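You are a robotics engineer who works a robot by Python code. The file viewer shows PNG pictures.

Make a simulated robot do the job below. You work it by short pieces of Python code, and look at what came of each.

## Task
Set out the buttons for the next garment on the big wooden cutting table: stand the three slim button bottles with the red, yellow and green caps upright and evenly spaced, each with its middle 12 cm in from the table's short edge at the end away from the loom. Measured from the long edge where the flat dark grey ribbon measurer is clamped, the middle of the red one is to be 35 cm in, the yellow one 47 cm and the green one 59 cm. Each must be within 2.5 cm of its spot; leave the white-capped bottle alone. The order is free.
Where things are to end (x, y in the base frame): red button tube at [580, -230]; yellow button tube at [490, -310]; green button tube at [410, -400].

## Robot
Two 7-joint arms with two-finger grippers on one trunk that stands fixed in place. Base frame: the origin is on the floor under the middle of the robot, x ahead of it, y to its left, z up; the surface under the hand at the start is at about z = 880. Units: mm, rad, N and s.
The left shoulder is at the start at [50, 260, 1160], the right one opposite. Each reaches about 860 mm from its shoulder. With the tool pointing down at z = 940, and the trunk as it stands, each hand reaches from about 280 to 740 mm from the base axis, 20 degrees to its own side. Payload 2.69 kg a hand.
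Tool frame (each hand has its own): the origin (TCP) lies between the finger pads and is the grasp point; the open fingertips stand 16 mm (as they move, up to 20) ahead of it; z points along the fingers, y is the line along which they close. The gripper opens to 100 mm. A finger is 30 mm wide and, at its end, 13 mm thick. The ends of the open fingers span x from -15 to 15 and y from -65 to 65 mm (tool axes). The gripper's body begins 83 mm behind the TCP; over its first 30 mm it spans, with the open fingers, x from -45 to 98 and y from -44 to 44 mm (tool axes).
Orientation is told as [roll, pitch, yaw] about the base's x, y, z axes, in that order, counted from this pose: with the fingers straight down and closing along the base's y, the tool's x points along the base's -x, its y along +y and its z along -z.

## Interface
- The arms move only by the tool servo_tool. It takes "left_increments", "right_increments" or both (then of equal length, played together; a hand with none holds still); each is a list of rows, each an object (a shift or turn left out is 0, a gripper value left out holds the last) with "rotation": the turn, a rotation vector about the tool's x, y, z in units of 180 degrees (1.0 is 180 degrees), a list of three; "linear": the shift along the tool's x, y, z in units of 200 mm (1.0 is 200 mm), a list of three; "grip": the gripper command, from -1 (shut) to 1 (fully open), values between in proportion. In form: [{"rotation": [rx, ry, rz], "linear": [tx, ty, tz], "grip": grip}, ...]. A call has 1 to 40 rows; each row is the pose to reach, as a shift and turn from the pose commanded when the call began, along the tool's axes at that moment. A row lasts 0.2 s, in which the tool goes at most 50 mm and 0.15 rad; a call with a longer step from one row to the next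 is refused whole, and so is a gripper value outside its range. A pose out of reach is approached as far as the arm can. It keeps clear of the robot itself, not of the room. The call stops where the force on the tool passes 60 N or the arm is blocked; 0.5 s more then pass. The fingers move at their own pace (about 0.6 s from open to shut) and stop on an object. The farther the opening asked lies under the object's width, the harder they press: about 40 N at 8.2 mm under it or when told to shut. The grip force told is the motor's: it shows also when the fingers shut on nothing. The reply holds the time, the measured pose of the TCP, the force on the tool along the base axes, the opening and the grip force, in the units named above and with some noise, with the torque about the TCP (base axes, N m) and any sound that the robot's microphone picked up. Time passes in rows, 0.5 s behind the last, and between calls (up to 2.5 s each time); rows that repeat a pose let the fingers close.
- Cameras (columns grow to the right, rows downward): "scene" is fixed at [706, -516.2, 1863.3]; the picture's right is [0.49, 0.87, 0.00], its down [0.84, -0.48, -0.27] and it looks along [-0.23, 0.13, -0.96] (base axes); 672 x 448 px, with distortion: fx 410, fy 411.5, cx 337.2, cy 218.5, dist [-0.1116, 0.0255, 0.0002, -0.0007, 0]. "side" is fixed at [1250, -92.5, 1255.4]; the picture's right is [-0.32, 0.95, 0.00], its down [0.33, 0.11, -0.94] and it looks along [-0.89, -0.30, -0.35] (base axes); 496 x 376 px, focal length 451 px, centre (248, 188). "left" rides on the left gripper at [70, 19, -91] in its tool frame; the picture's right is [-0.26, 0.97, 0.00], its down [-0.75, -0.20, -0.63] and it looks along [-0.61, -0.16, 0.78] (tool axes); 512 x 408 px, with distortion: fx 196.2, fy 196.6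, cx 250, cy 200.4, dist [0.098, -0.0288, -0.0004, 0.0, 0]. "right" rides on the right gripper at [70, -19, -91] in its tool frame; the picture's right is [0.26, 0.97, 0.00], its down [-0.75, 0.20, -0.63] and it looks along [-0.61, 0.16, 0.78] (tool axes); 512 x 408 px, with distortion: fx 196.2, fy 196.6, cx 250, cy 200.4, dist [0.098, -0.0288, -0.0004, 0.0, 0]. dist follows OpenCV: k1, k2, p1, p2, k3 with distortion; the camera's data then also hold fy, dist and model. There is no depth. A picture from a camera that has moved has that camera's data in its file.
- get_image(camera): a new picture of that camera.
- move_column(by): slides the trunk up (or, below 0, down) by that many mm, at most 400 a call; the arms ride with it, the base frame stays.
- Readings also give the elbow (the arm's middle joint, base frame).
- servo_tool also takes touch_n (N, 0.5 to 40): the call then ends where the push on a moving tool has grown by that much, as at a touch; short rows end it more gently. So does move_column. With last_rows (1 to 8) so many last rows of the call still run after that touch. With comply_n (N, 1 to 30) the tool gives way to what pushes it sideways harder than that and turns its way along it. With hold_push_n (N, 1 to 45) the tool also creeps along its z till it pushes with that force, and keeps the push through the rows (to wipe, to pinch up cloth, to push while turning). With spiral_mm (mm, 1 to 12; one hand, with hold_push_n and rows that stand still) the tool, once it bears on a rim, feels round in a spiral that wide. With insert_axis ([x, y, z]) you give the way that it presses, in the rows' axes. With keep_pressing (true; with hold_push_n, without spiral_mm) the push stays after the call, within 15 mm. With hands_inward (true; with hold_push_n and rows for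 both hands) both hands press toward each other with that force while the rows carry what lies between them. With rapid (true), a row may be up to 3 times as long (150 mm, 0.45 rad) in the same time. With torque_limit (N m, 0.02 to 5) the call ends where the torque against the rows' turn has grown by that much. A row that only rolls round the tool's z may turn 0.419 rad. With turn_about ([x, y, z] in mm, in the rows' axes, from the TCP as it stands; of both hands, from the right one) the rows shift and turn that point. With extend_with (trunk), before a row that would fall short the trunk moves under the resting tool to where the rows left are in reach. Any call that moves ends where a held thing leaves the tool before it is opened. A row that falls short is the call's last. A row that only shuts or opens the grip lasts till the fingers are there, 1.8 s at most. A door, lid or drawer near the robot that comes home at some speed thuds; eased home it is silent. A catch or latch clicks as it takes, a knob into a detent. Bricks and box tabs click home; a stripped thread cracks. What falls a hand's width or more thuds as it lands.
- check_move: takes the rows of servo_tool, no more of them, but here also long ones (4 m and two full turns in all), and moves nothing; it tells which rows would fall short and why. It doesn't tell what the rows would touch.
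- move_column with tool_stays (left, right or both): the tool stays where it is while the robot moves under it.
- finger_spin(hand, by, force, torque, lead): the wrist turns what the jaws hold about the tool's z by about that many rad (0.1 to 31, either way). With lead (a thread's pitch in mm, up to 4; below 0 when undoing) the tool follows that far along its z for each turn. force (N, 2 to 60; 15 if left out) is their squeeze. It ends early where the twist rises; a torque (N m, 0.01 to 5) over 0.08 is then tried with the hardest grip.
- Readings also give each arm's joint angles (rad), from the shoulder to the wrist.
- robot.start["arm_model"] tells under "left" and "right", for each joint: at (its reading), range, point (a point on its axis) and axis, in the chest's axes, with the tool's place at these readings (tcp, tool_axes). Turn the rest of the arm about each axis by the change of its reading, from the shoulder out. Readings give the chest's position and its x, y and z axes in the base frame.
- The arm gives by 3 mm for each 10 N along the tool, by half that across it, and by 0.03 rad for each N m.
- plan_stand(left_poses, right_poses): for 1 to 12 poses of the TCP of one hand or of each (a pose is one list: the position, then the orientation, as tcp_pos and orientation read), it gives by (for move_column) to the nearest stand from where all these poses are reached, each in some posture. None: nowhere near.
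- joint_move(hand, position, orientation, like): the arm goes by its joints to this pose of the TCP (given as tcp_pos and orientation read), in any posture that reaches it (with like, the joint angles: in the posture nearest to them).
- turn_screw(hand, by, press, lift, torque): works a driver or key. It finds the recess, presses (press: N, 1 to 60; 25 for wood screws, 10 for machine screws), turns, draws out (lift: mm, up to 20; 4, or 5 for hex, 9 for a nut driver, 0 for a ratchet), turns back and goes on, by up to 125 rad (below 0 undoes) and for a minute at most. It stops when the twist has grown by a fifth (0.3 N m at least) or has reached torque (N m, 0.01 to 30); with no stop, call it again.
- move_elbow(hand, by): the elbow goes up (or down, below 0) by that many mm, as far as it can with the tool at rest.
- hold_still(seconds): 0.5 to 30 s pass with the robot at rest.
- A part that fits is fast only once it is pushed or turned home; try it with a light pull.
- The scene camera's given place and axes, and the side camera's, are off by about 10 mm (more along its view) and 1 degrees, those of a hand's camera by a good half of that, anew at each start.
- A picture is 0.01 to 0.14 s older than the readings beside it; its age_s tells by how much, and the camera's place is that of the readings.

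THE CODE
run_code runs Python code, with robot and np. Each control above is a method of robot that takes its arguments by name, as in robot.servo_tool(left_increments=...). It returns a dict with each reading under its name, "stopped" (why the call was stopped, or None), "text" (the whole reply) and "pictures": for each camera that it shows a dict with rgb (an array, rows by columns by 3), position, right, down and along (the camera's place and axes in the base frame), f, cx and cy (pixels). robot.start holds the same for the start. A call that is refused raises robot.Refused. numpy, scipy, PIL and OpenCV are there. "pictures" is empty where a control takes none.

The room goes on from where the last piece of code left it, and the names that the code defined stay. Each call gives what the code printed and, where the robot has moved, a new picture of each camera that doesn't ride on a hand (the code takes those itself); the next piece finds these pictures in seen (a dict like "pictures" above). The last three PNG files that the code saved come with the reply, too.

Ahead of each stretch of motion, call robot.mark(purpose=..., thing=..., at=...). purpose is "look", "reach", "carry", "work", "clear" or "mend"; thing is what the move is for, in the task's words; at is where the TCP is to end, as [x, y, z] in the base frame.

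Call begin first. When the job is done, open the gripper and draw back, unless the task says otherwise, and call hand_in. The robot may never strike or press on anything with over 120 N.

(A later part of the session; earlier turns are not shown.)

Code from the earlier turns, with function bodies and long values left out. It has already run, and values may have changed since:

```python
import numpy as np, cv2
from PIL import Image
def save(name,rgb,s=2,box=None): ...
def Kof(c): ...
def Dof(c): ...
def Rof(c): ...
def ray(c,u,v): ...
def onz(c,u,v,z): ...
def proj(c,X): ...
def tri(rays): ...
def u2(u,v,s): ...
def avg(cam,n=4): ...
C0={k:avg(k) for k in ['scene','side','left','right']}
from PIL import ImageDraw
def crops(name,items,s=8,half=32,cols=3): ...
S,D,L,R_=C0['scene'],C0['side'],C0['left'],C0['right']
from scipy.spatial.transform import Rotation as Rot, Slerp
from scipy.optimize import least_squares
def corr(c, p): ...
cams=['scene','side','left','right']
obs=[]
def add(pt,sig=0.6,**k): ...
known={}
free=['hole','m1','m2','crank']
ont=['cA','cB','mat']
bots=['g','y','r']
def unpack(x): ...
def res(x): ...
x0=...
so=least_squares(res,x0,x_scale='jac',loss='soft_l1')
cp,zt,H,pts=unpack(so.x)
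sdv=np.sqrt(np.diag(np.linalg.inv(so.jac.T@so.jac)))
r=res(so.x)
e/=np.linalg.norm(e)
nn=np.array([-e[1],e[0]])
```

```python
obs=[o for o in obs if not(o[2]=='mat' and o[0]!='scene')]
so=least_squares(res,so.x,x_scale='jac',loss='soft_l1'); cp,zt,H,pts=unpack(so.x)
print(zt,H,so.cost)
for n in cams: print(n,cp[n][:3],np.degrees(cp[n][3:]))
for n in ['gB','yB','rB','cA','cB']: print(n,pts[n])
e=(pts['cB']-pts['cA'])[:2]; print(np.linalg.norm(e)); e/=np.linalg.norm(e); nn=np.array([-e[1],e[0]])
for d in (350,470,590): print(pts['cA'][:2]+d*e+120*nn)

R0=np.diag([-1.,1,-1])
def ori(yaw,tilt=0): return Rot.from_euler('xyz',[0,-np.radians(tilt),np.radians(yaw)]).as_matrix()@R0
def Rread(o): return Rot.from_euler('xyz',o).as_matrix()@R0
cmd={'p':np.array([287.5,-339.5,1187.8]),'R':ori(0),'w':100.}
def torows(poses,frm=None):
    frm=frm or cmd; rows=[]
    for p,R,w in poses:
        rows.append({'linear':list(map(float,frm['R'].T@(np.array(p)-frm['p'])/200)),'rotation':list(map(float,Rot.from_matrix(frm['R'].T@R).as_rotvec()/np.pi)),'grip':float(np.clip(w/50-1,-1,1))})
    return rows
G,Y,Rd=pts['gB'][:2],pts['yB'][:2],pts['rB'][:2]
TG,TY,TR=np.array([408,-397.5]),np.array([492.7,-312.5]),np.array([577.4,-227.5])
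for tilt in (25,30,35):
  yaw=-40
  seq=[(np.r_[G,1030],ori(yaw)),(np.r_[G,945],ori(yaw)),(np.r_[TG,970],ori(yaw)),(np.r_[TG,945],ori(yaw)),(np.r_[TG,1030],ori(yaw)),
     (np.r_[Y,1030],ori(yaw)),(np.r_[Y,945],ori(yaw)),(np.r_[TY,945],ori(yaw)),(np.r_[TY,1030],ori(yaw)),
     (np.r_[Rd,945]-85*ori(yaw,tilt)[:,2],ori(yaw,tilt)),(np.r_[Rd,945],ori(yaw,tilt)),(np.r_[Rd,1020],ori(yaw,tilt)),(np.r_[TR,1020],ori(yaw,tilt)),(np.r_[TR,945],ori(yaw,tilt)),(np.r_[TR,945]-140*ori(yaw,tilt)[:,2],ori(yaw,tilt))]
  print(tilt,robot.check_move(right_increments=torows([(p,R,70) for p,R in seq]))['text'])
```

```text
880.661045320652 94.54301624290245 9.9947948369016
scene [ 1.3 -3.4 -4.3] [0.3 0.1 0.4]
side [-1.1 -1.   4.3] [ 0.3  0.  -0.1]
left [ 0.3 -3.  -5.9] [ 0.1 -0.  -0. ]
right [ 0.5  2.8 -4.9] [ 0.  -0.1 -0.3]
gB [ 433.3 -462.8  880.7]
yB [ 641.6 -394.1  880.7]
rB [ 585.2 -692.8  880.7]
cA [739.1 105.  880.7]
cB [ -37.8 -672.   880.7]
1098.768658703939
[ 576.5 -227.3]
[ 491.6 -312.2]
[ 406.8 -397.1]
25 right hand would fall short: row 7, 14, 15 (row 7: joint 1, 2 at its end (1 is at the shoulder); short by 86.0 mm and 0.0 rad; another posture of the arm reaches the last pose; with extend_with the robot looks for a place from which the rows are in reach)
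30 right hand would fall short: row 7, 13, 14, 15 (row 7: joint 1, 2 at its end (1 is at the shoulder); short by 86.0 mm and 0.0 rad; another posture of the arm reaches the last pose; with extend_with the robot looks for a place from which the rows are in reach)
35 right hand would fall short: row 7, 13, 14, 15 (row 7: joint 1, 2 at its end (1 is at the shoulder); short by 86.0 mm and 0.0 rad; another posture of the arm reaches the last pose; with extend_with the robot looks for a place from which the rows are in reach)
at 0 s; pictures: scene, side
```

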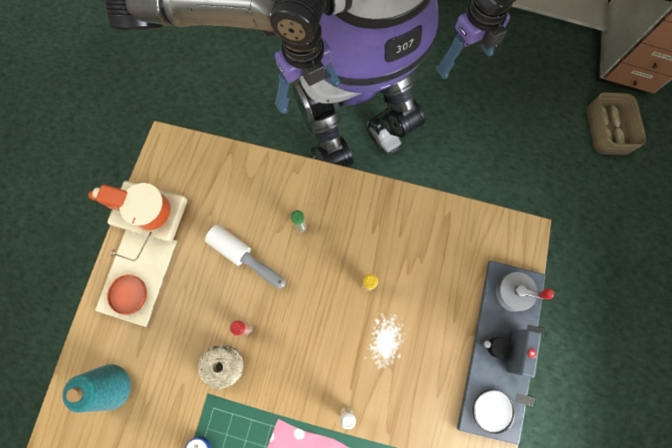

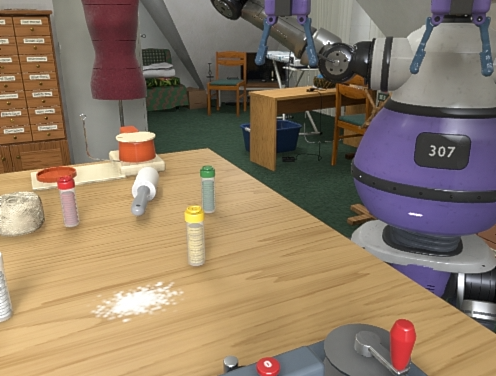

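```python
AM=robot.start['arm_model']['right']; chest=np.array([0,0,1160.])
at=np.array(AM['at']); rng=np.array(AM['range']); PT=np.array(AM['point']); AX=np.array(AM['axis']); AX/=np.linalg.norm(AX,axis=1)[:,None]
def rod(a,t):
    K=np.array([[0,-a[2],a[1]],[a[2],0,-a[0]],[-a[1],a[0],0]]); return np.eye(3)+np.sin(t)*K+(1-np.cos(t))*K@K
def fk(q):
    R=np.eye(3);t=np.zeros(3);js=[]
    for i in range(7):
        js.append(R@PT[i]+t+chest)
        Ri=rod(AX[i],q[i]-at[i]); t=t+R@(PT[i]-Ri@PT[i]); R=R@Ri
    return R@np.array(AM['tcp'])+t+chest,R@np.array(AM['tool_axes']).T,js
from scipy.optimize import minimize
def best(p,R,q0):
    def eq(x):
        a,b,_=fk(x[:7]); return np.r_[(a-p)/200,Rot.from_matrix(b.T@R).as_rotvec()]
    s=minimize(lambda x:-x[7],np.r_[q0,0],method='SLSQP',constraints=[{'type':'eq','fun':eq},{'type':'ineq','fun':lambda x:np.r_[x[:7]-rng[:,0]-x[7],rng[:,1]-x[:7]-x[7]]}],options={'maxiter':60})
    return s.x,np.abs(eq(s.x)).max()
np.set_printoptions(precision=2,suppress=True)
q0=np.array([-0.8,2.2,1.3,1.5,-0.8,1.4,-1.9])
for n,xy in [('G',G),('TG',TG),('Y',Y),('TY',TY),('R',Rd),('TR',TR)]:
    for tilt,yaw in [(0,-20),(30,-40),(30,-20),(30,0),(30,20),(30,40)]:
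        x,er=best(np.r_[xy,945],ori(yaw,tilt),q0)
        print(n,tilt,yaw,x,round(er,3),fk(x[:7])[2][3].round())
```

```text
G 0 -20 [-0.61  2.02  0.31  1.81 -1.27  1.16 -2.41  0.54] 0.0 [ 151. -554. 1272.]
G 30 -40 [-0.82  1.71  0.64  2.18 -2.13  1.31 -1.61  0.33] 0.0 [ 104. -585. 1188.]
G 30 -20 [-0.82  1.54  0.71  2.19 -2.11  1.2  -2.09  0.33] 0.0 [  62. -590. 1150.]
G 30 0 [-0.71  1.41  0.66  2.14 -1.95  1.13 -2.62  0.38] 0.0 [  35. -588. 1119.]
G 30 20 [-1.29  1.45  1.19  2.04 -1.65  0.98 -3.14 -0.13] 0.0 [  31. -590. 1147.]
G 30 40 [-0.28  1.27  0.39  1.91 -1.57  1.29 -3.63 -0.63] 0.0 [  43. -577. 1068.]
TG 0 -20 [-0.64  2.02  0.41  2.01 -1.35  1.18 -2.17  0.51] 0.0 [ 155. -554. 1269.]
TG 30 -40 [-0.98  1.82  0.78  2.34 -2.14  1.4  -1.36  0.17] 0.0 [ 138. -576. 1202.]
TG 30 -20 [-0.99  1.64  0.83  2.36 -2.17  1.27 -1.82  0.15] 0.0 [  89. -588. 1169.]
TG 30 0 [-0.9   1.49  0.78  2.33 -2.06  1.13 -2.34  0.18] 0.0 [  50. -590. 1142.]
TG 30 20 [-1.03  1.44  0.93  2.25 -1.82  1.03 -2.88  0.12] 0.0 [  32. -589. 1135.]
TG 30 40 [-0.71  1.4   0.67  2.14 -1.57  1.09 -3.41 -0.41] 0.0 [  34. -587. 1118.]
Y 0 -20 [-1.23  2.65  0.62  0.87 -0.79  1.23 -2.71 -0.08] 0.0 [ 335. -406. 1242.]
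Y 30 -40 [-1.1   2.52  0.65  1.42 -1.65  0.94 -1.63  0.05] 0.0 [ 302. -443. 1270.]
Y 30 -20 [-1.04  2.45  0.57  1.48 -1.6   0.72 -1.99  0.11] 0.0 [ 284. -461. 1278.]
Y 30 0 [-1.    2.41  0.5   1.47 -1.34  0.54 -2.55  0.15] 0.0 [ 272. -472. 1282.]
Y 30 20 [-1.28  2.19  1.    1.39 -1.34  0.76 -3.13 -0.13] 0.0 [ 250. -519. 1209.]
Y 30 40 [-1.79  2.17  1.81  1.24 -1.46  1.12 -3.64 -0.64] 0.0 [ 248. -522. 1121.]
TY 0 -20 [-0.95  2.37  0.67  1.76 -1.18  1.1  -2.1   0.2 ] 0.0 [ 258. -482. 1289.]
TY 30 -40 [-0.97  2.39  0.71  2.07 -1.92  1.19 -1.12  0.18] 0.0 [ 264. -477. 1288.]
TY 30 -20 [-0.89  2.3   0.6   2.13 -2.01  0.99 -1.42  0.27] 0.0 [ 237. -499. 1292.]
TY 30 0 [-0.8   2.22  0.5   2.14 -2.    0.77 -1.82  0.35] 0.0 [ 210. -518. 1291.]
TY 30 20 [-0.74  2.16  0.42  2.1  -1.78  0.58 -2.4   0.41] 0.0 [ 191. -531. 1287.]
TY 30 40 [-1.25  1.88  1.08  2.   -1.57  0.84 -3.12 -0.12] 0.0 [ 165. -569. 1188.]
R 0 -20 [-1.62e+00  2.46e+00  2.26e+00  1.23e-01 -2.26e+00  1.56e+00 -3.48e+00
 -1.11e+12] 0.194 [ 317. -455. 1159.]
R 30 -40 [-0.99  2.35  0.    1.02 -0.71  0.54 -2.72  0.16] 0.0 [ 254. -495. 1270.]
R 30 -20 [-1.2   2.    0.78  0.97 -1.23  0.78 -3.05 -0.05] 0.0 [ 196. -554. 1202.]
R 30 0 [-1.73  1.96  1.7   0.81 -1.39  1.04 -3.58 -0.58] 0.0 [ 192. -558. 1140.]
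R 30 20 [-1.85  2.14  2.22  0.45 -1.57  1.31 -4.15 -1.15] 0.0 [ 237. -529. 1119.]
R 30 40 [-1.70e+00  2.28e+00  2.17e+00  1.21e-01 -1.56e+00  1.47e+00 -4.60e+00
 -1.50e+13] 0.104 [ 277. -500. 1142.]
TR 0 -20 [-1.22  2.63  0.95  1.37 -1.16  1.22 -2.1  -0.07] 0.0 [ 332. -407. 1251.]
TR 30 -40 [-1.22  2.64  0.99  1.69 -1.83  1.28 -1.21 -0.07] 0.0 [ 333. -405. 1250.]
TR 30 -20 [-1.15  2.56  0.9   1.79 -1.88  1.06 -1.48  0.  ] 0.0 [ 315. -427. 1265.]
TR 30 0 [-1.08  2.5   0.8   1.83 -1.86  0.83 -1.83  0.07] 0.0 [ 297. -447. 1275.]
TR 30 20 [-1.04  2.45  0.72  1.81 -1.68  0.61 -2.33  0.11] 0.0 [ 284. -460. 1281.]
TR 30 40 [-1.17  2.33  0.9   1.73 -1.41  0.65 -3.02 -0.01] 0.0 [ 274. -488. 1243.]
at 0 s; pictures: none, as the robot has not moved
```

```python
def sstep(x): x=np.clip(x,0,1); return x*x*(3-2*x)
def path(way,R1=None,w1=None,rr=(0,1),wr=(0,1),rad=45,vmax=42,acc=14,frm=None,vend=None):
    frm=frm or cmd
    W=[np.array(frm['p'],float)]+[np.array(p,float) for p in way]
    R1=frm['R'] if R1 is None else R1; w1=frm['w'] if w1 is None else w1
    Q=[W[0]]
    for i in range(1,len(W)-1):
        a,b=W[i-1]-W[i],W[i+1]-W[i]; la,lb=np.linalg.norm(a),np.linalg.norm(b)
        A=W[i]+a/la*min(rad,la*(.65 if i==1 else .5)); B=W[i]+b/lb*min(rad,lb*(.65 if i==len(W)-2 else .5))
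        for t in np.linspace(0,1,20): Q.append((1-t)**2*A+2*t*(1-t)*W[i]+t*t*B)
    Q.append(W[-1]); Q=np.array(Q); s=np.r_[0,np.cumsum(np.linalg.norm(np.diff(Q,axis=0),axis=1))]; Lg=s[-1]
    rv=Rot.from_matrix(frm['R'].T@R1).as_rotvec()
    for n in range(2,41):
        k=np.arange(n); v=np.minimum(np.minimum((k+.6)*acc,(n-k-.4)*acc),vmax)
        if v.sum()<Lg: continue
        f=np.cumsum(v)/v.sum(); g=sstep((f-rr[0])/(rr[1]-rr[0])) if rr!=(0,1) else f
        if np.diff(np.r_[0,g]).max()*np.linalg.norm(rv)<0.135: break
    h=np.clip((f-wr[0])/(wr[1]-wr[0]),0,1)
    return [(np.array([np.interp(f[i]*Lg,s,Q[:,j]) for j in range(3)]),frm['R']@Rot.from_rotvec(rv*g[i]).as_matrix(),frm['w']+(w1-frm['w'])*h[i]) for i in range(n)]
def show(r):
    print('stopped:',r['stopped'],'| t',r['time_s'],*[f"{k}={r['right_'+k]}" for k in ['tcp_pos','orientation','ft_force','gripper_width','gripper_force','joint angles']],r['chest position'])
    for l in r['text'].splitlines():
        if not l.startswith(('left_','right_','time_s','trunk','chest')): print('  >',l)
def go(poses,**k):
    global last
    r=robot.servo_tool(right_increments=torows(poses),**k); last=r
    p,R,w=poses[-1]; cmd.update(p=np.array(p),R=R,w=w)
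    if r['stopped']: cmd['p']=np.array(r['right_tcp_pos'])
    show(r); return r
ZG=938; ZT=942
OG=ori(-30,0); OR1=ori(-40,30); OR2=ori(12,30); OY1=ori(-5,30); OY2=ori(-15,30)
def back(xy,z,O,d): return np.r_[xy,z]-d*O[:,2]
seq=[(np.r_[G,1020],OG),(np.r_[G,ZG],OG),(np.r_[G,ZG+25],OG),(np.r_[TG,ZG+25],OG),(np.r_[TG,ZG-3],OG),(np.r_[TG,1040],OG),
 (back(Rd,ZT,OR1,100),OR1),(np.r_[Rd,ZT],OR1),(np.r_[Rd,ZT+80],OR1),(np.r_[TR,ZT+70],OR2),(np.r_[TR,ZT-3],OR2),(back(TR,ZT,OR2,105),OR2),
 (back(Y,ZT,OY1,95),OY1),(np.r_[Y,ZT],OY1),(np.r_[Y,ZT+35],OY1),(np.r_[TY,ZT+35],OY2),(np.r_[TY,ZT-3],OY2),(back(TY,ZT,OY2,160),OY2)]
print(robot.check_move(right_increments=torows([(p,R,70) for p,R in seq])))
```

```text
{'stopped': None, 'text': 'every row is in reach', 'every row is in reach': '', 'pictures': {}}
at 0 s; pictures: scene, side
```

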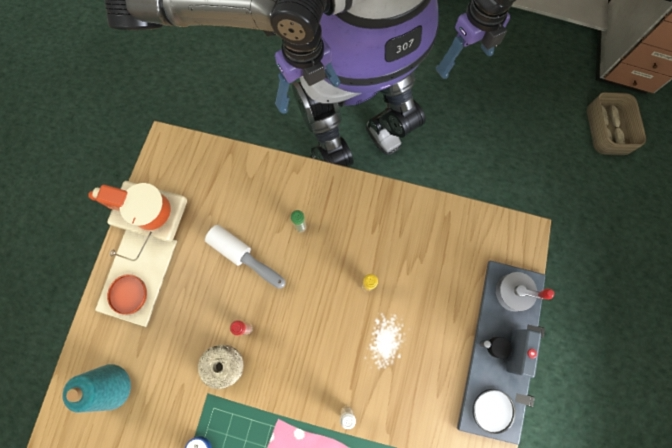

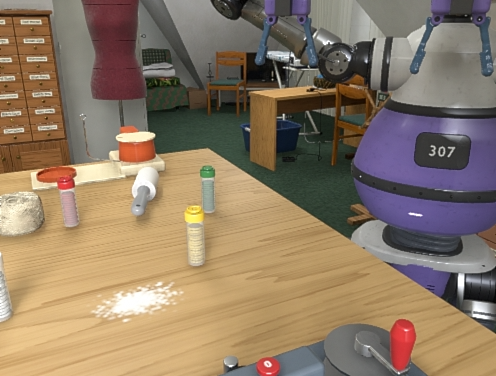

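```python
def overlay(c,xys,s=3,box=None,z0=None):
    im=Image.fromarray(np.asarray(c['rgb']).astype(np.uint8)); im=im.resize((im.width*s,im.height*s),Image.BICUBIC); d=ImageDraw.Draw(im)
    a=np.linspace(0,2*np.pi,28); z0=zt if z0 is None else z0
    for xy in xys:
        for r,z in [(13.8,0),(15.5,H-18),(15.5,H-4),(11.5,H)]:
            uv=(proj(c,np.c_[xy[0]+r*np.cos(a),xy[1]+r*np.sin(a),np.full(len(a),z0+z)])+.5)*s
            for u,v in uv: d.ellipse([u-1,v-1,u+1,v+1],fill=(255,0,255))
    if box: im=im.crop([b*s for b in box])
    return im
robot.mark(purpose='reach',thing='green button bottle',at=[float(G[0]),float(G[1]),ZG])
go(path([np.r_[G,1075],np.r_[G,1015]],OG,72,rad=70))
C1={k:avg(k,3) for k in ['right','side','left']}
overlay(corr(C1['right'],cp['right']),[G,Y,Rd]).save('R.png')
```

```text
stopped: None | t 2.5 tcp_pos=[434.3, -464.3, 1015.1] orientation=[-0.004, 0.004, -0.52] ft_force=[-0.2, -1.5, 0.4] gripper_width=71.9 gripper_force=0.1 joint angles=[-0.45, 2.051, 0.312, 1.78, -1.176, 1.323, -2.281] [1.0, -0.4, 1161.2]
  > right joints allow a turn about the tool's z of: [5.585, -0.698]
at 2 s; pictures: scene, side, R.png
```

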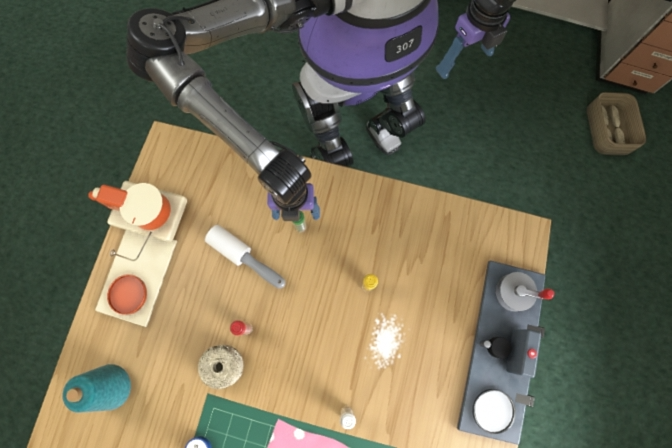

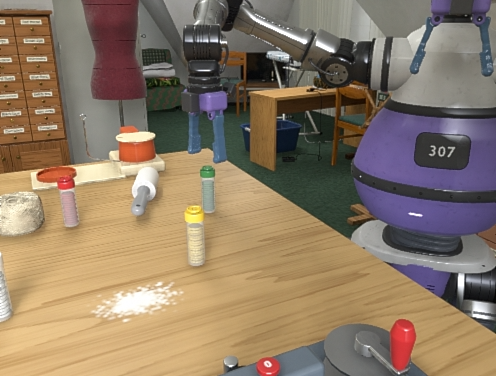

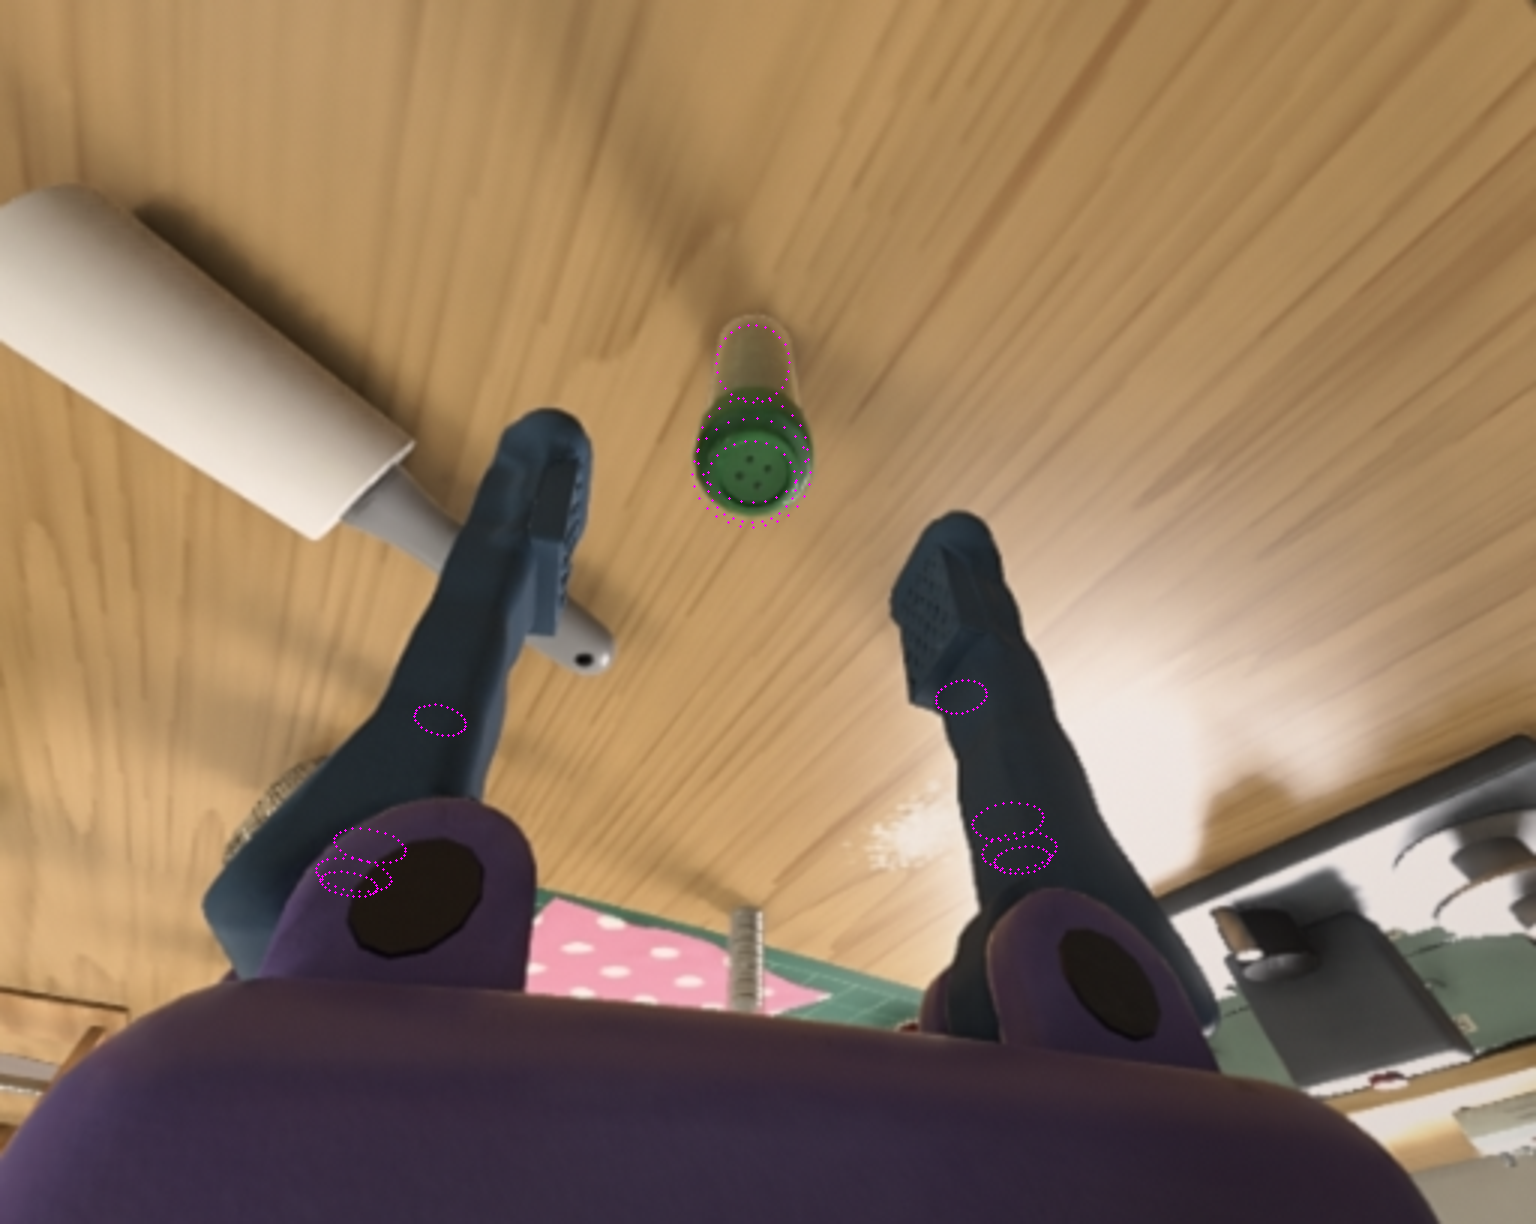

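```python
def refit():
    global so,cp,zt,H,pts,G,Y,Rd
    so=least_squares(res,so.x,x_scale='jac',loss='soft_l1'); cp,zt,H,pts=unpack(so.x)
    G,Y,Rd=pts['gB'][:2],pts['yB'][:2],pts['rB'][:2]
    print('zt',zt,'H',H,'cost',so.cost,G,Y,Rd,cp['right'][:3],np.degrees(cp['right'][3:]))
obs.append(('right',C1['right'],'gT',np.array(u2(753.5,472,3)),.5))
obs.append(('right',C1['right'],'gB',np.array(u2(755,353,3)),.8))
obs.append(('right',C1['right'],'hole',np.array(u2(584,659.5,3)),.5))
Gold=G.copy(); refit()
assert np.linalg.norm(G-Gold)<5
off=np.array(last['right_tcp_pos'])-cmd['p']; print(off)
robot.mark(purpose='reach',thing='green button bottle',at=[float(G[0]),float(G[1]),ZG])
tgt=np.r_[G-0.7*off[:2],ZG]
ps=path([tgt],w1=56,vmax=28,acc=12)
ps+=[(tgt,OG,38),(tgt,OG,22),(tgt,OG,22)]
go(ps)
C2={k:avg(k,2) for k in ['right','side']}
save('R.png',C2['right']['rgb'],2); save('S.png',C2['side']['rgb'],6,(140,100,280,240))
```

```text
zt 881.051967514033 H 94.70336256932742 cost 11.910665546230643 [ 433.02 -461.9 ] [ 641.36 -393.35] [ 585.39 -690.81] [ 0.6   5.2  -2.27] [ 0.11 -0.1  -0.2 ]
[ 1.03 -1.53  0.1 ]
stopped: None | t 5.5 tcp_pos=[433.5, -459.7, 940.3] orientation=[0.003, 0.002, -0.519] ft_force=[0.4, -0.3, 0.6] gripper_width=29.0 gripper_force=23.5 joint angles=[-0.621, 2.04, 0.291, 1.81, -1.257, 1.129, -2.243] [0.8, -0.4, 1161.2]
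  > right joints allow a turn about the tool's z of: [5.585, -0.698]
at 5 s; pictures: scene, side, R.png, S.png
```

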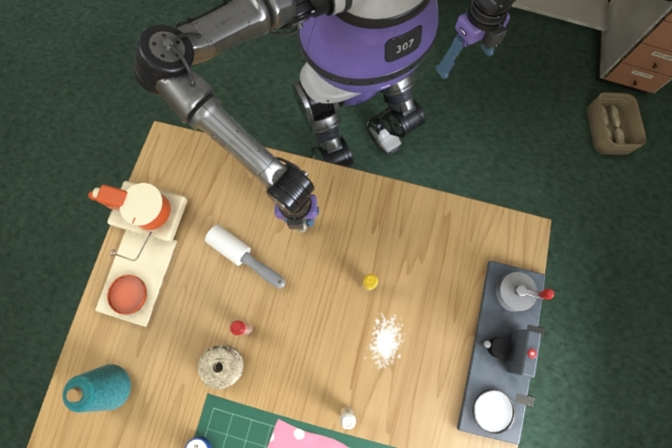

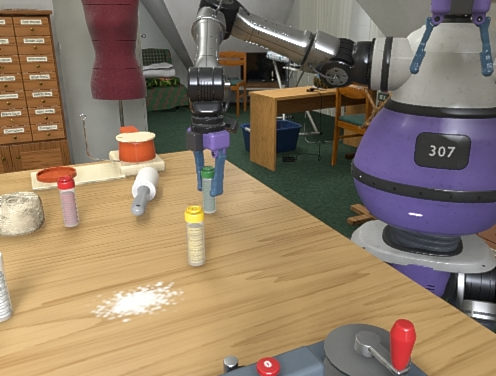

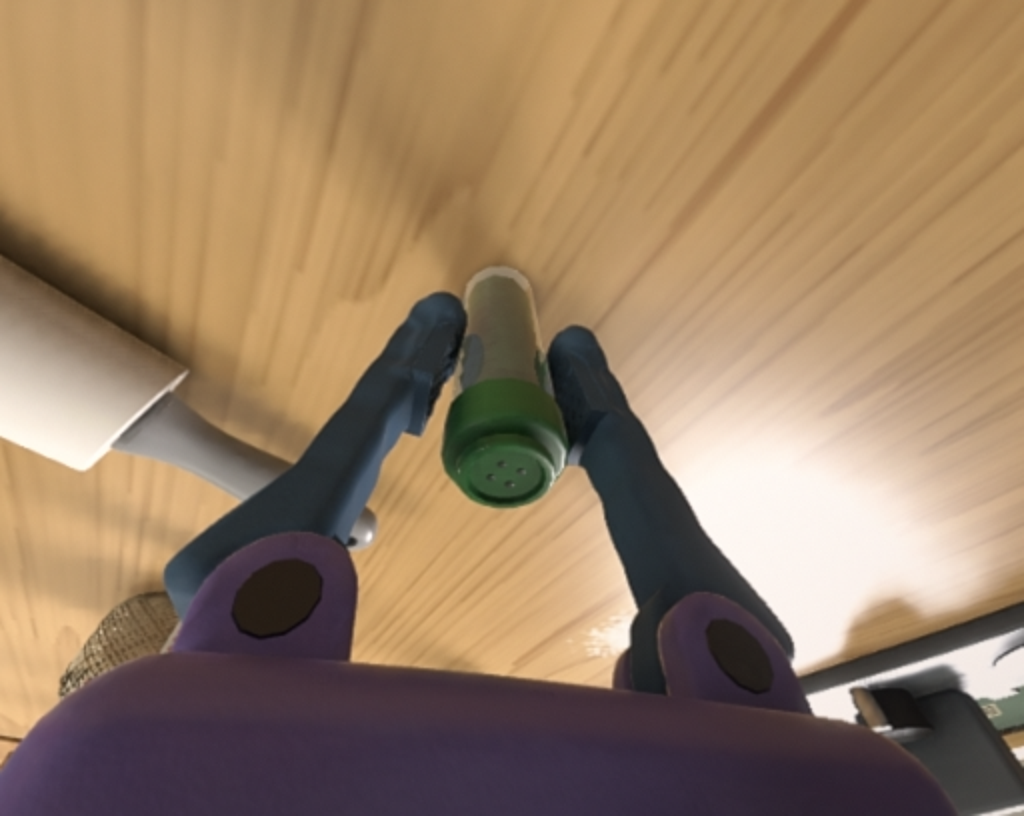

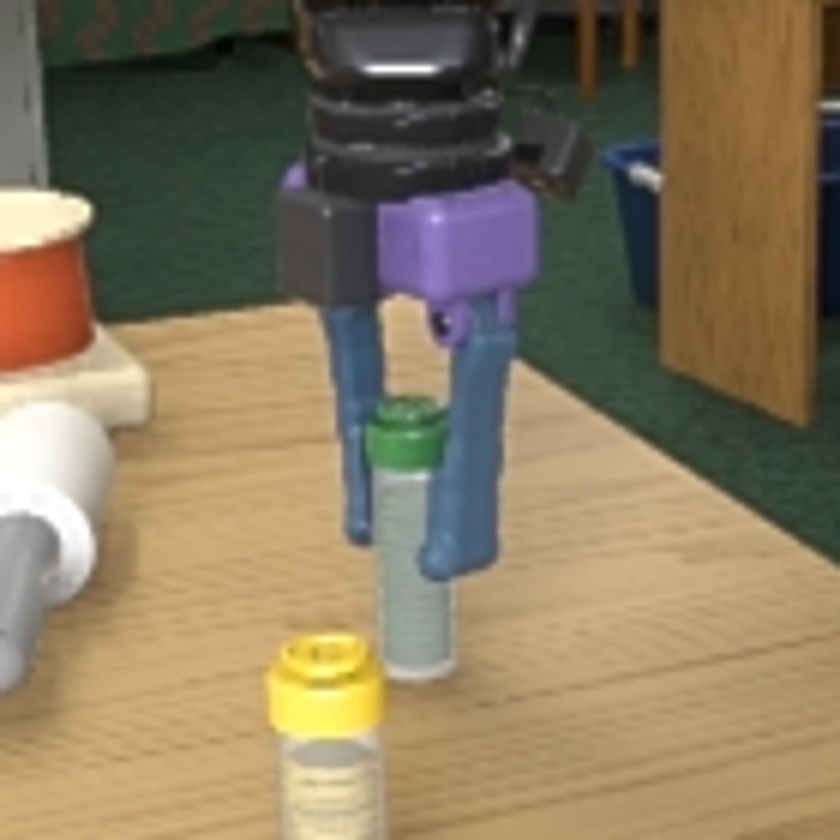

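```python
TG,TY,TR=np.array([407.8,-397.7]),np.array([492.6,-312.8]),np.array([577.4,-227.9])
robot.mark(purpose='carry',thing='green button bottle',at=[float(TG[0]),float(TG[1]),ZG+1])
p0=cmd['p'].copy()
go(path([p0+[0,0,34],np.r_[TG,ZG+34],np.r_[TG,ZG+6]],rad=30,vmax=28,acc=11))
p0=cmd['p'].copy()
go([(p0-[0,0,d],cmd['R'],cmd['w']) for d in (3,6,8,10)],touch_n=3)
C2={k:avg(k,2) for k in ['right','side']}
overlay(corr(C2['right'],cp['right']),[TG],2).save('R.png'); overlay(corr(C2['side'],cp['side']),[TG],6,(170,100,310,240)).save('S.png')
```

```text
stopped: None | t 7.2 tcp_pos=[408.8, -397.2, 944.6] orientation=[0.0, -0.001, -0.521] ft_force=[0.0, 0.7, 0.2] gripper_width=29.0 gripper_force=24.2 joint angles=[-0.585, 2.1, 0.298, 2.005, -1.288, 1.089, -2.023] [0.8, -0.3, 1161.2]
  > right joints allow a turn about the tool's z of: [5.236, -0.873]
stopped: stopped in row 4 (right hand): the force on the tool changed by as much as was asked; the commanded pose now lies on the row's line, as far along as the tool got | t 8.4 tcp_pos=[408.2, -396.9, 938.7] orientation=[0.0, -0.001, -0.521] ft_force=[-0.4, 0.4, 0.2] gripper_width=29.0 gripper_force=23.4 joint angles=[-0.599, 2.1, 0.298, 2.005, -1.295, 1.075, -2.019] [0.7, -0.3, 1161.1]
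  > right joints allow a turn about the tool's z of: [5.236, -0.873]
  > stopped in row 4 (right hand): the force on the tool changed by as much as was asked; the commanded pose now lies on the row's line, as far along as the tool got
at 8 s; pictures: scene, side, R.png, S.png
```

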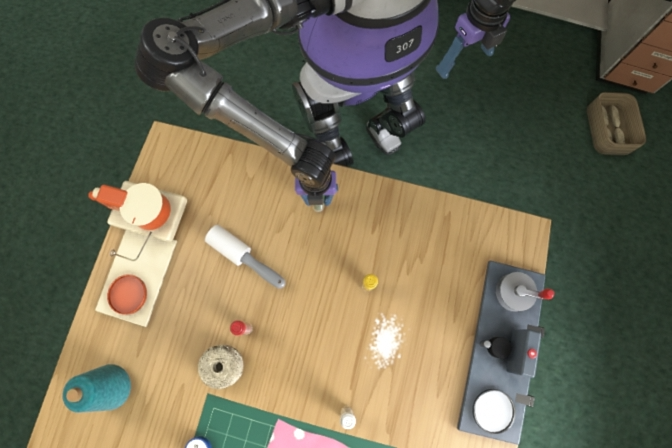

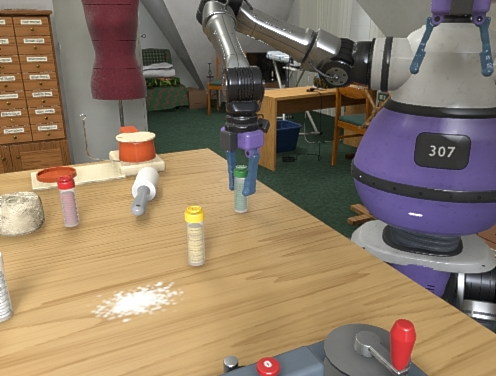

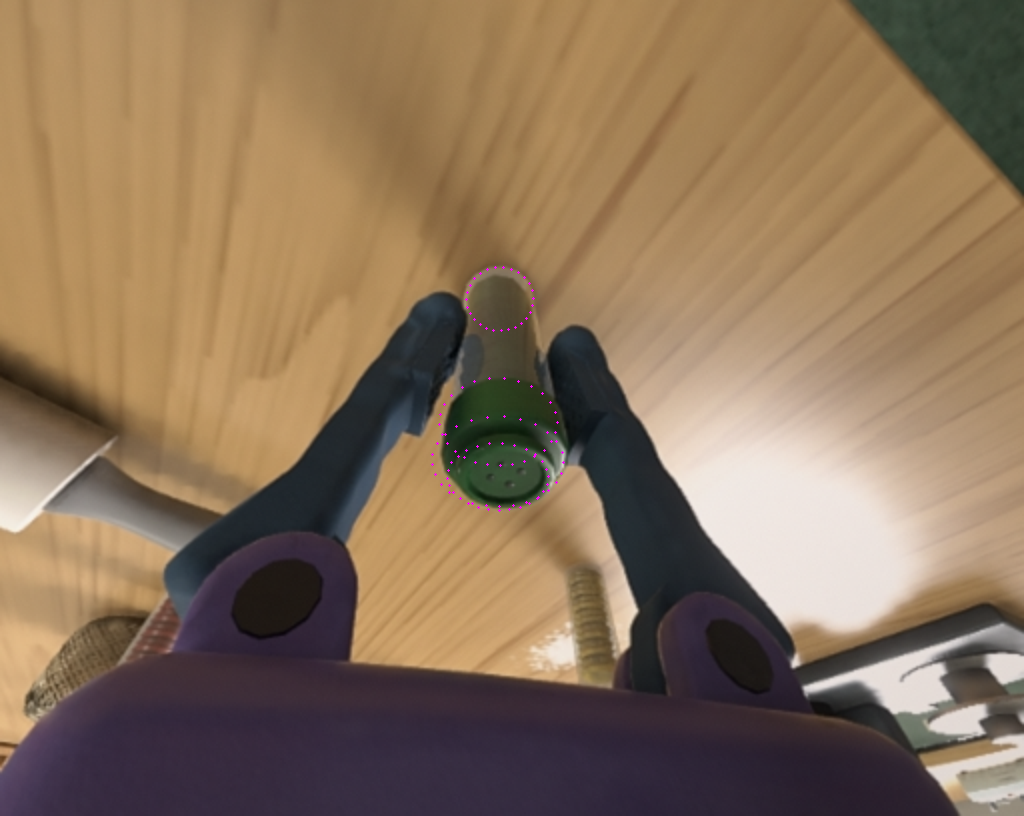

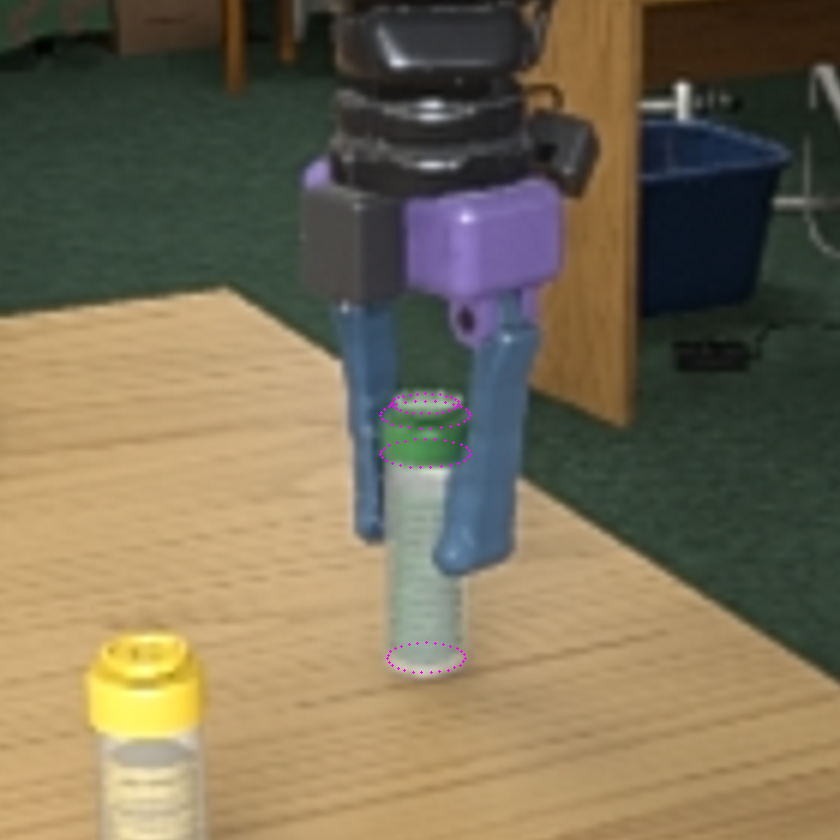

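```python
fl=lambda p:[float(round(x,1)) for x in p]
p0=cmd['p'].copy(); up=p0+[0,0,76]
robot.mark(purpose='clear',thing='green button bottle',at=fl(up))
ps=[(p0,cmd['R'],40),(p0,cmd['R'],60)]+path([up],w1=68,frm=dict(cmd,w=60),vmax=36,acc=16)
go(ps)
pre=back(Rd,ZT,OR1,70)
robot.mark(purpose='reach',thing='red button bottle',at=fl(np.r_[Rd,ZT]))
ps=path([back(Rd,ZT,OR1,115),pre],OR1,68,rad=60)
print(len(ps),robot.check_move(right_increments=torows(ps+[(np.r_[Rd,ZT],OR1,68)]))['text'])
go(ps)
C3={k:avg(k,3) for k in ['right','side']}
overlay(corr(C3['right'],cp['right']),[Rd,Y],3).save('R.png')
```

```text
stopped: None | t 11.0 tcp_pos=[406.3, -396.6, 1013.8] orientation=[0.002, -0.001, -0.521] ft_force=[0.1, -0.1, 0.3] gripper_width=68.3 gripper_force=0.1 joint angles=[-0.405, 2.091, 0.321, 1.997, -1.178, 1.262, -2.066] [0.9, -0.5, 1161.2]
  > right joints allow a turn about the tool's z of: [5.411, -0.873]
11 every row is in reach
stopped: None | t 13.7 tcp_pos=[559.6, -668.7, 1004.3] orientation=[0.001, -0.525, -0.696] ft_force=[-0.4, 1.4, -0.1] gripper_width=68.3 gripper_force=0.0 joint angles=[-0.747, 2.082, 0.321, 1.248, -1.405, 0.838, -2.395] [0.9, -0.3, 1161.2]
  > right joints allow a turn about the tool's z of: [5.934, -0.524]
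at 14 s; pictures: scene, side, R.png
```

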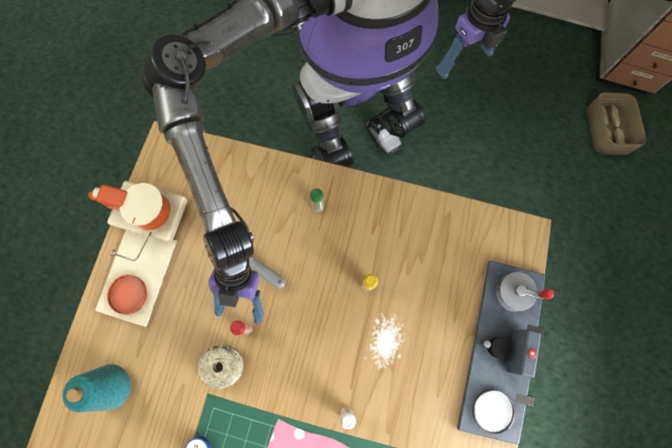

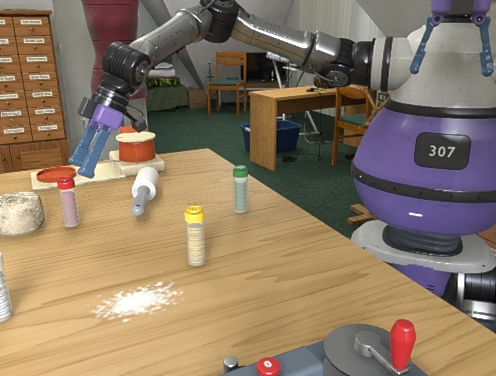

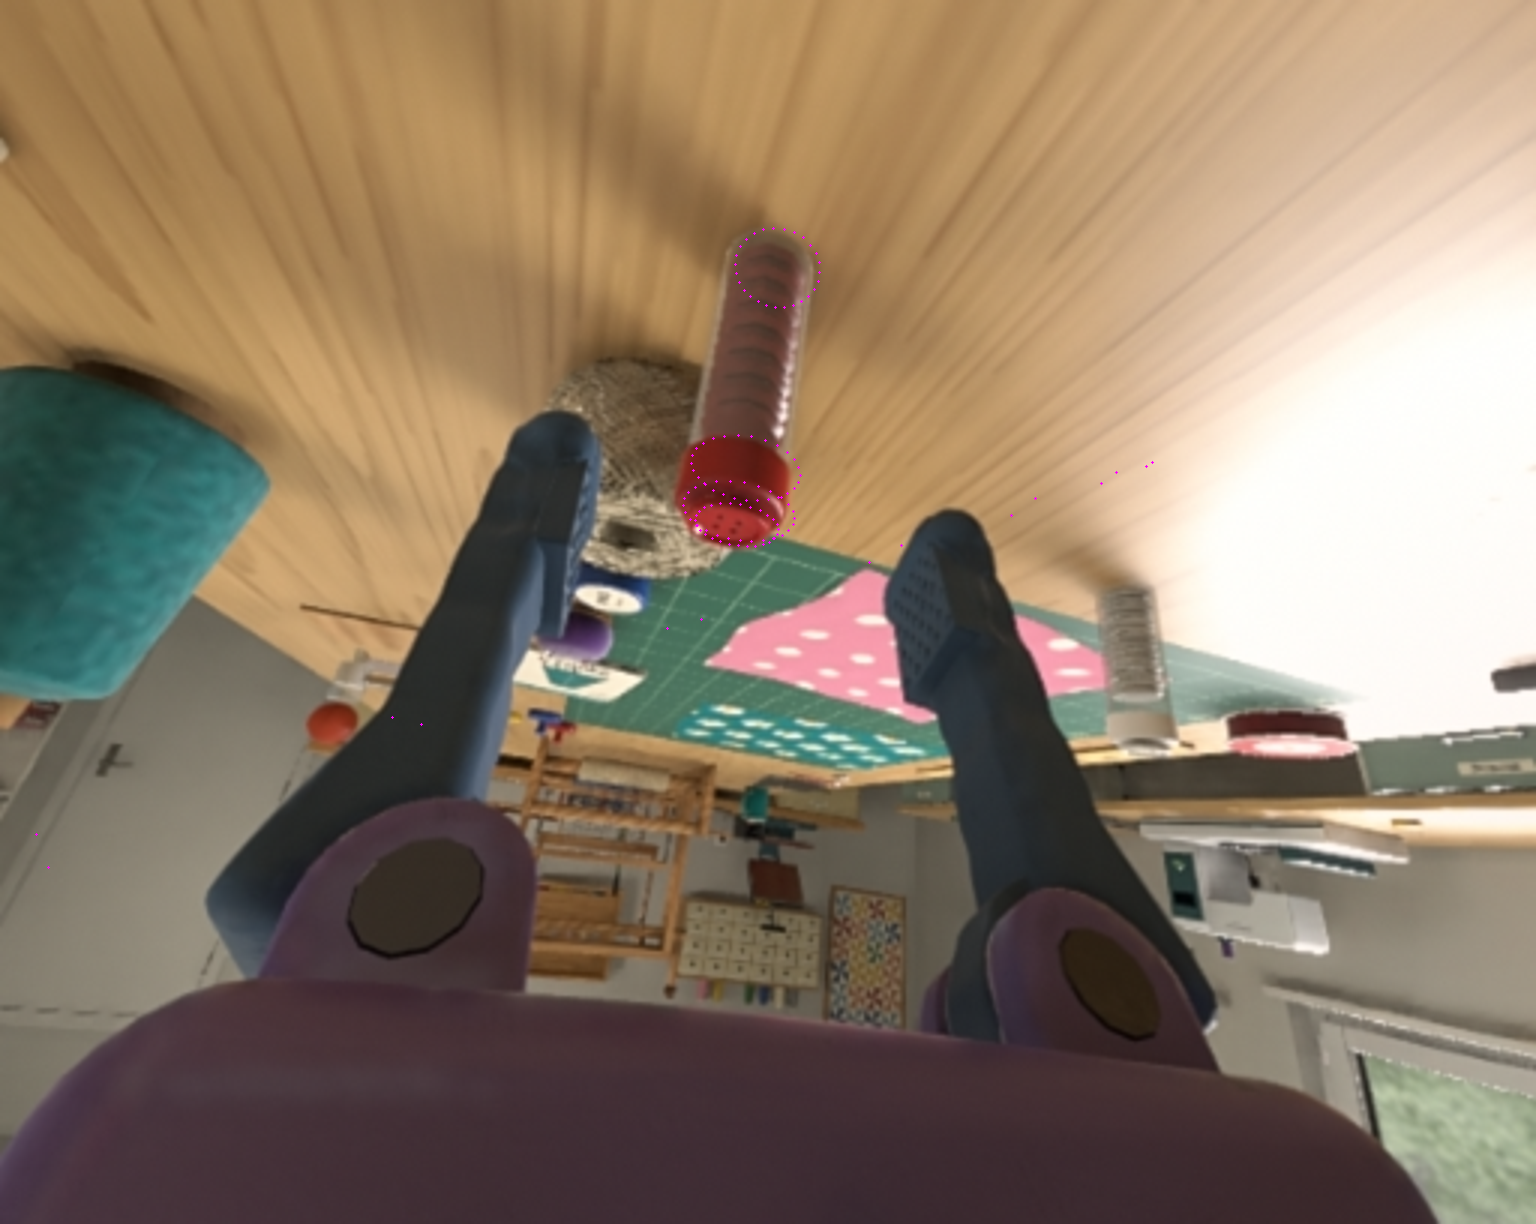

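```python
obs.append(('right',C3['right'],'rT',np.array(u2(729.5,526,3)),.5))
obs.append(('right',C3['right'],'rB',np.array(u2(771,268,3)),.8))
Rold=Rd.copy(); refit(); print(OR1.T@np.r_[Rd-Rold,0])
assert np.linalg.norm(Rd-Rold)<6
tgt=np.r_[Rd,ZT]-0.8*OR1[:,1]
robot.mark(purpose='reach',thing='red button bottle',at=fl(tgt))
ps=path([tgt],w1=56,vmax=28,acc=12)
ps+=[(tgt,OR1,38),(tgt,OR1,22),(tgt,OR1,22)]
go(ps); zgr=last['right_tcp_pos'][2]
C4={k:avg(k,2) for k in ['right','side']}
overlay(corr(C4['right'],cp['right']),[Rd],2).save('R.png'); overlay(corr(C4['side'],cp['side']),[Rd],6,(20,100,180,240)).save('S.png')
```

```text
zt 880.7435287666077 H 95.04791109684332 cost 12.834474641355165 [ 432.2  -461.83] [ 640.61 -394.2 ] [ 583.58 -692.01] [ 0.66  4.49 -2.71] [ 0.08 -0.18 -0.09]
[ 0.53 -2.08 -0.31]
stopped: None | t 16.4 tcp_pos=[581.6, -693.9, 943.1] orientation=[0.002, -0.523, -0.698] ft_force=[-0.4, 0.6, 0.1] gripper_width=29.5 gripper_force=24.1 joint angles=[-1.058, 2.142, 0.433, 1.025, -1.253, 0.714, -2.519] [0.8, -0.4, 1161.2]
  > right joints allow a turn about the tool's z of: [6.109, -0.524]
at 16 s; pictures: scene, side, R.png, S.png
```

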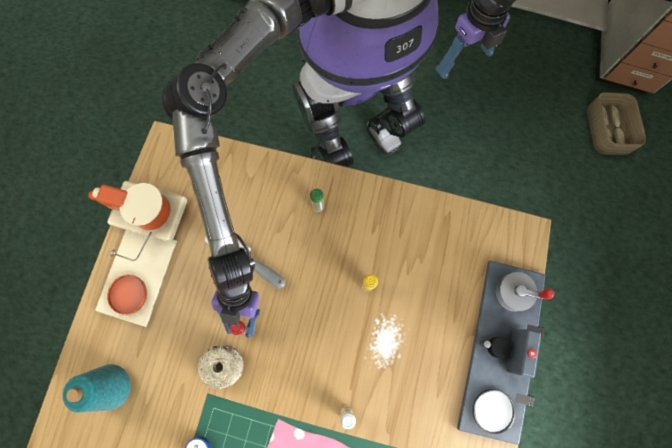

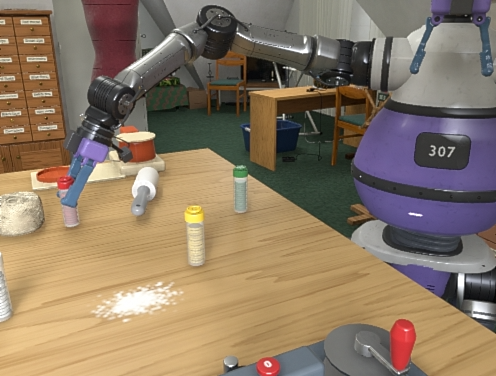

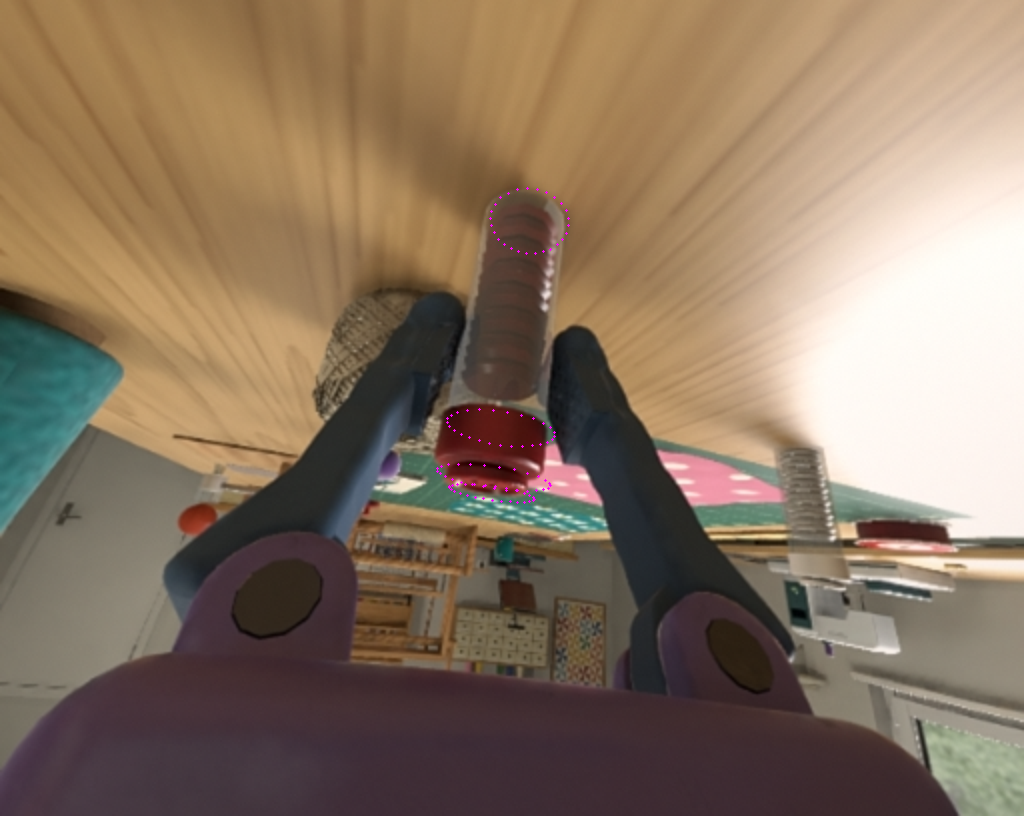

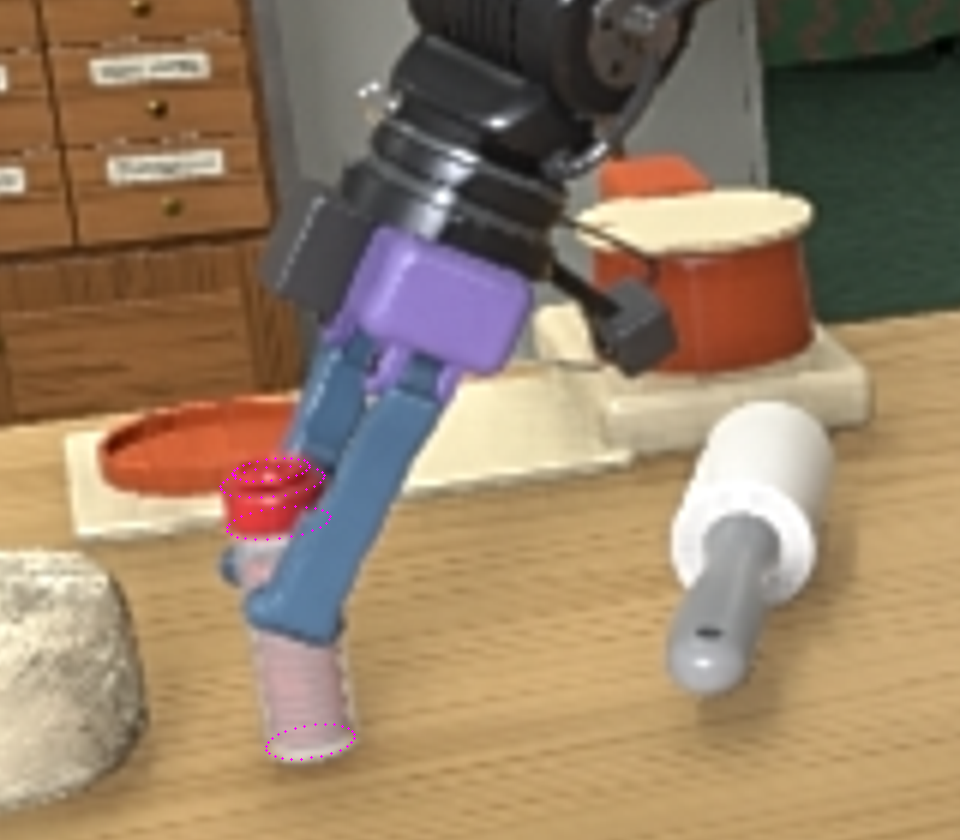

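```python
p0=cmd['p'].copy()
ps=path([p0+[-6,6,88],np.r_[TR-[4,4],ZT+80],np.r_[TR,ZT+7]],OR2,rr=(.06,.94),rad=70,vmax=44,acc=12)
ck=robot.check_move(right_increments=torows(ps+[(np.r_[TR,ZT-4],OR2,22),(back(TR,ZT,OR2,85),OR2,60)]))['text']; print(len(ps),ck)
assert ck.startswith('every')
robot.mark(purpose='carry',thing='red button bottle',at=fl(np.r_[TR,ZT]))
r=go(ps)
assert not r['stopped'] and r['right_gripper_width']>26
p0=cmd['p'].copy()
go([(p0-[0,0,d],cmd['R'],cmd['w']) for d in (3,6,8,10,12)],touch_n=3)
C5={k:avg(k,2) for k in ['right','side']}
overlay(corr(C5['right'],cp['right']),[TR],2).save('R.png'); overlay(corr(C5['side'],cp['side']),[TR,TG],5,(200,120,420,310)).save('S.png')
```

```text
17 every row is in reach
stopped: None | t 20.3 tcp_pos=[575.8, -230.6, 949.3] orientation=[0.001, -0.521, 0.205] ft_force=[-0.6, 0.7, -0.5] gripper_width=29.5 gripper_force=24.5 joint angles=[-1.009, 2.492, 0.695, 1.826, -1.742, 0.651, -2.103] [0.8, -0.4, 1161.6]
  > right joints allow a turn about the tool's z of: [5.061, -0.873]
stopped: stopped in row 5 (right hand): the force on the tool changed by as much as was asked; the commanded pose now lies on the row's line, as far along as the tool got | t 21.7 tcp_pos=[576.6, -228.2, 943.8] orientation=[-0.001, -0.521, 0.205] ft_force=[-0.3, -0.3, 1.1] gripper_width=29.5 gripper_force=24.4 joint angles=[-1.018, 2.501, 0.691, 1.824, -1.756, 0.644, -2.087] [0.7, -0.4, 1161.5]
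  > right joints allow a turn about the tool's z of: [5.061, -0.873]
  > stopped in row 5 (right hand): the force on the tool changed by as much as was asked; the commanded pose now lies on the row's line, as far along as the tool got
at 22 s; pictures: scene, side, R.png, S.png
```

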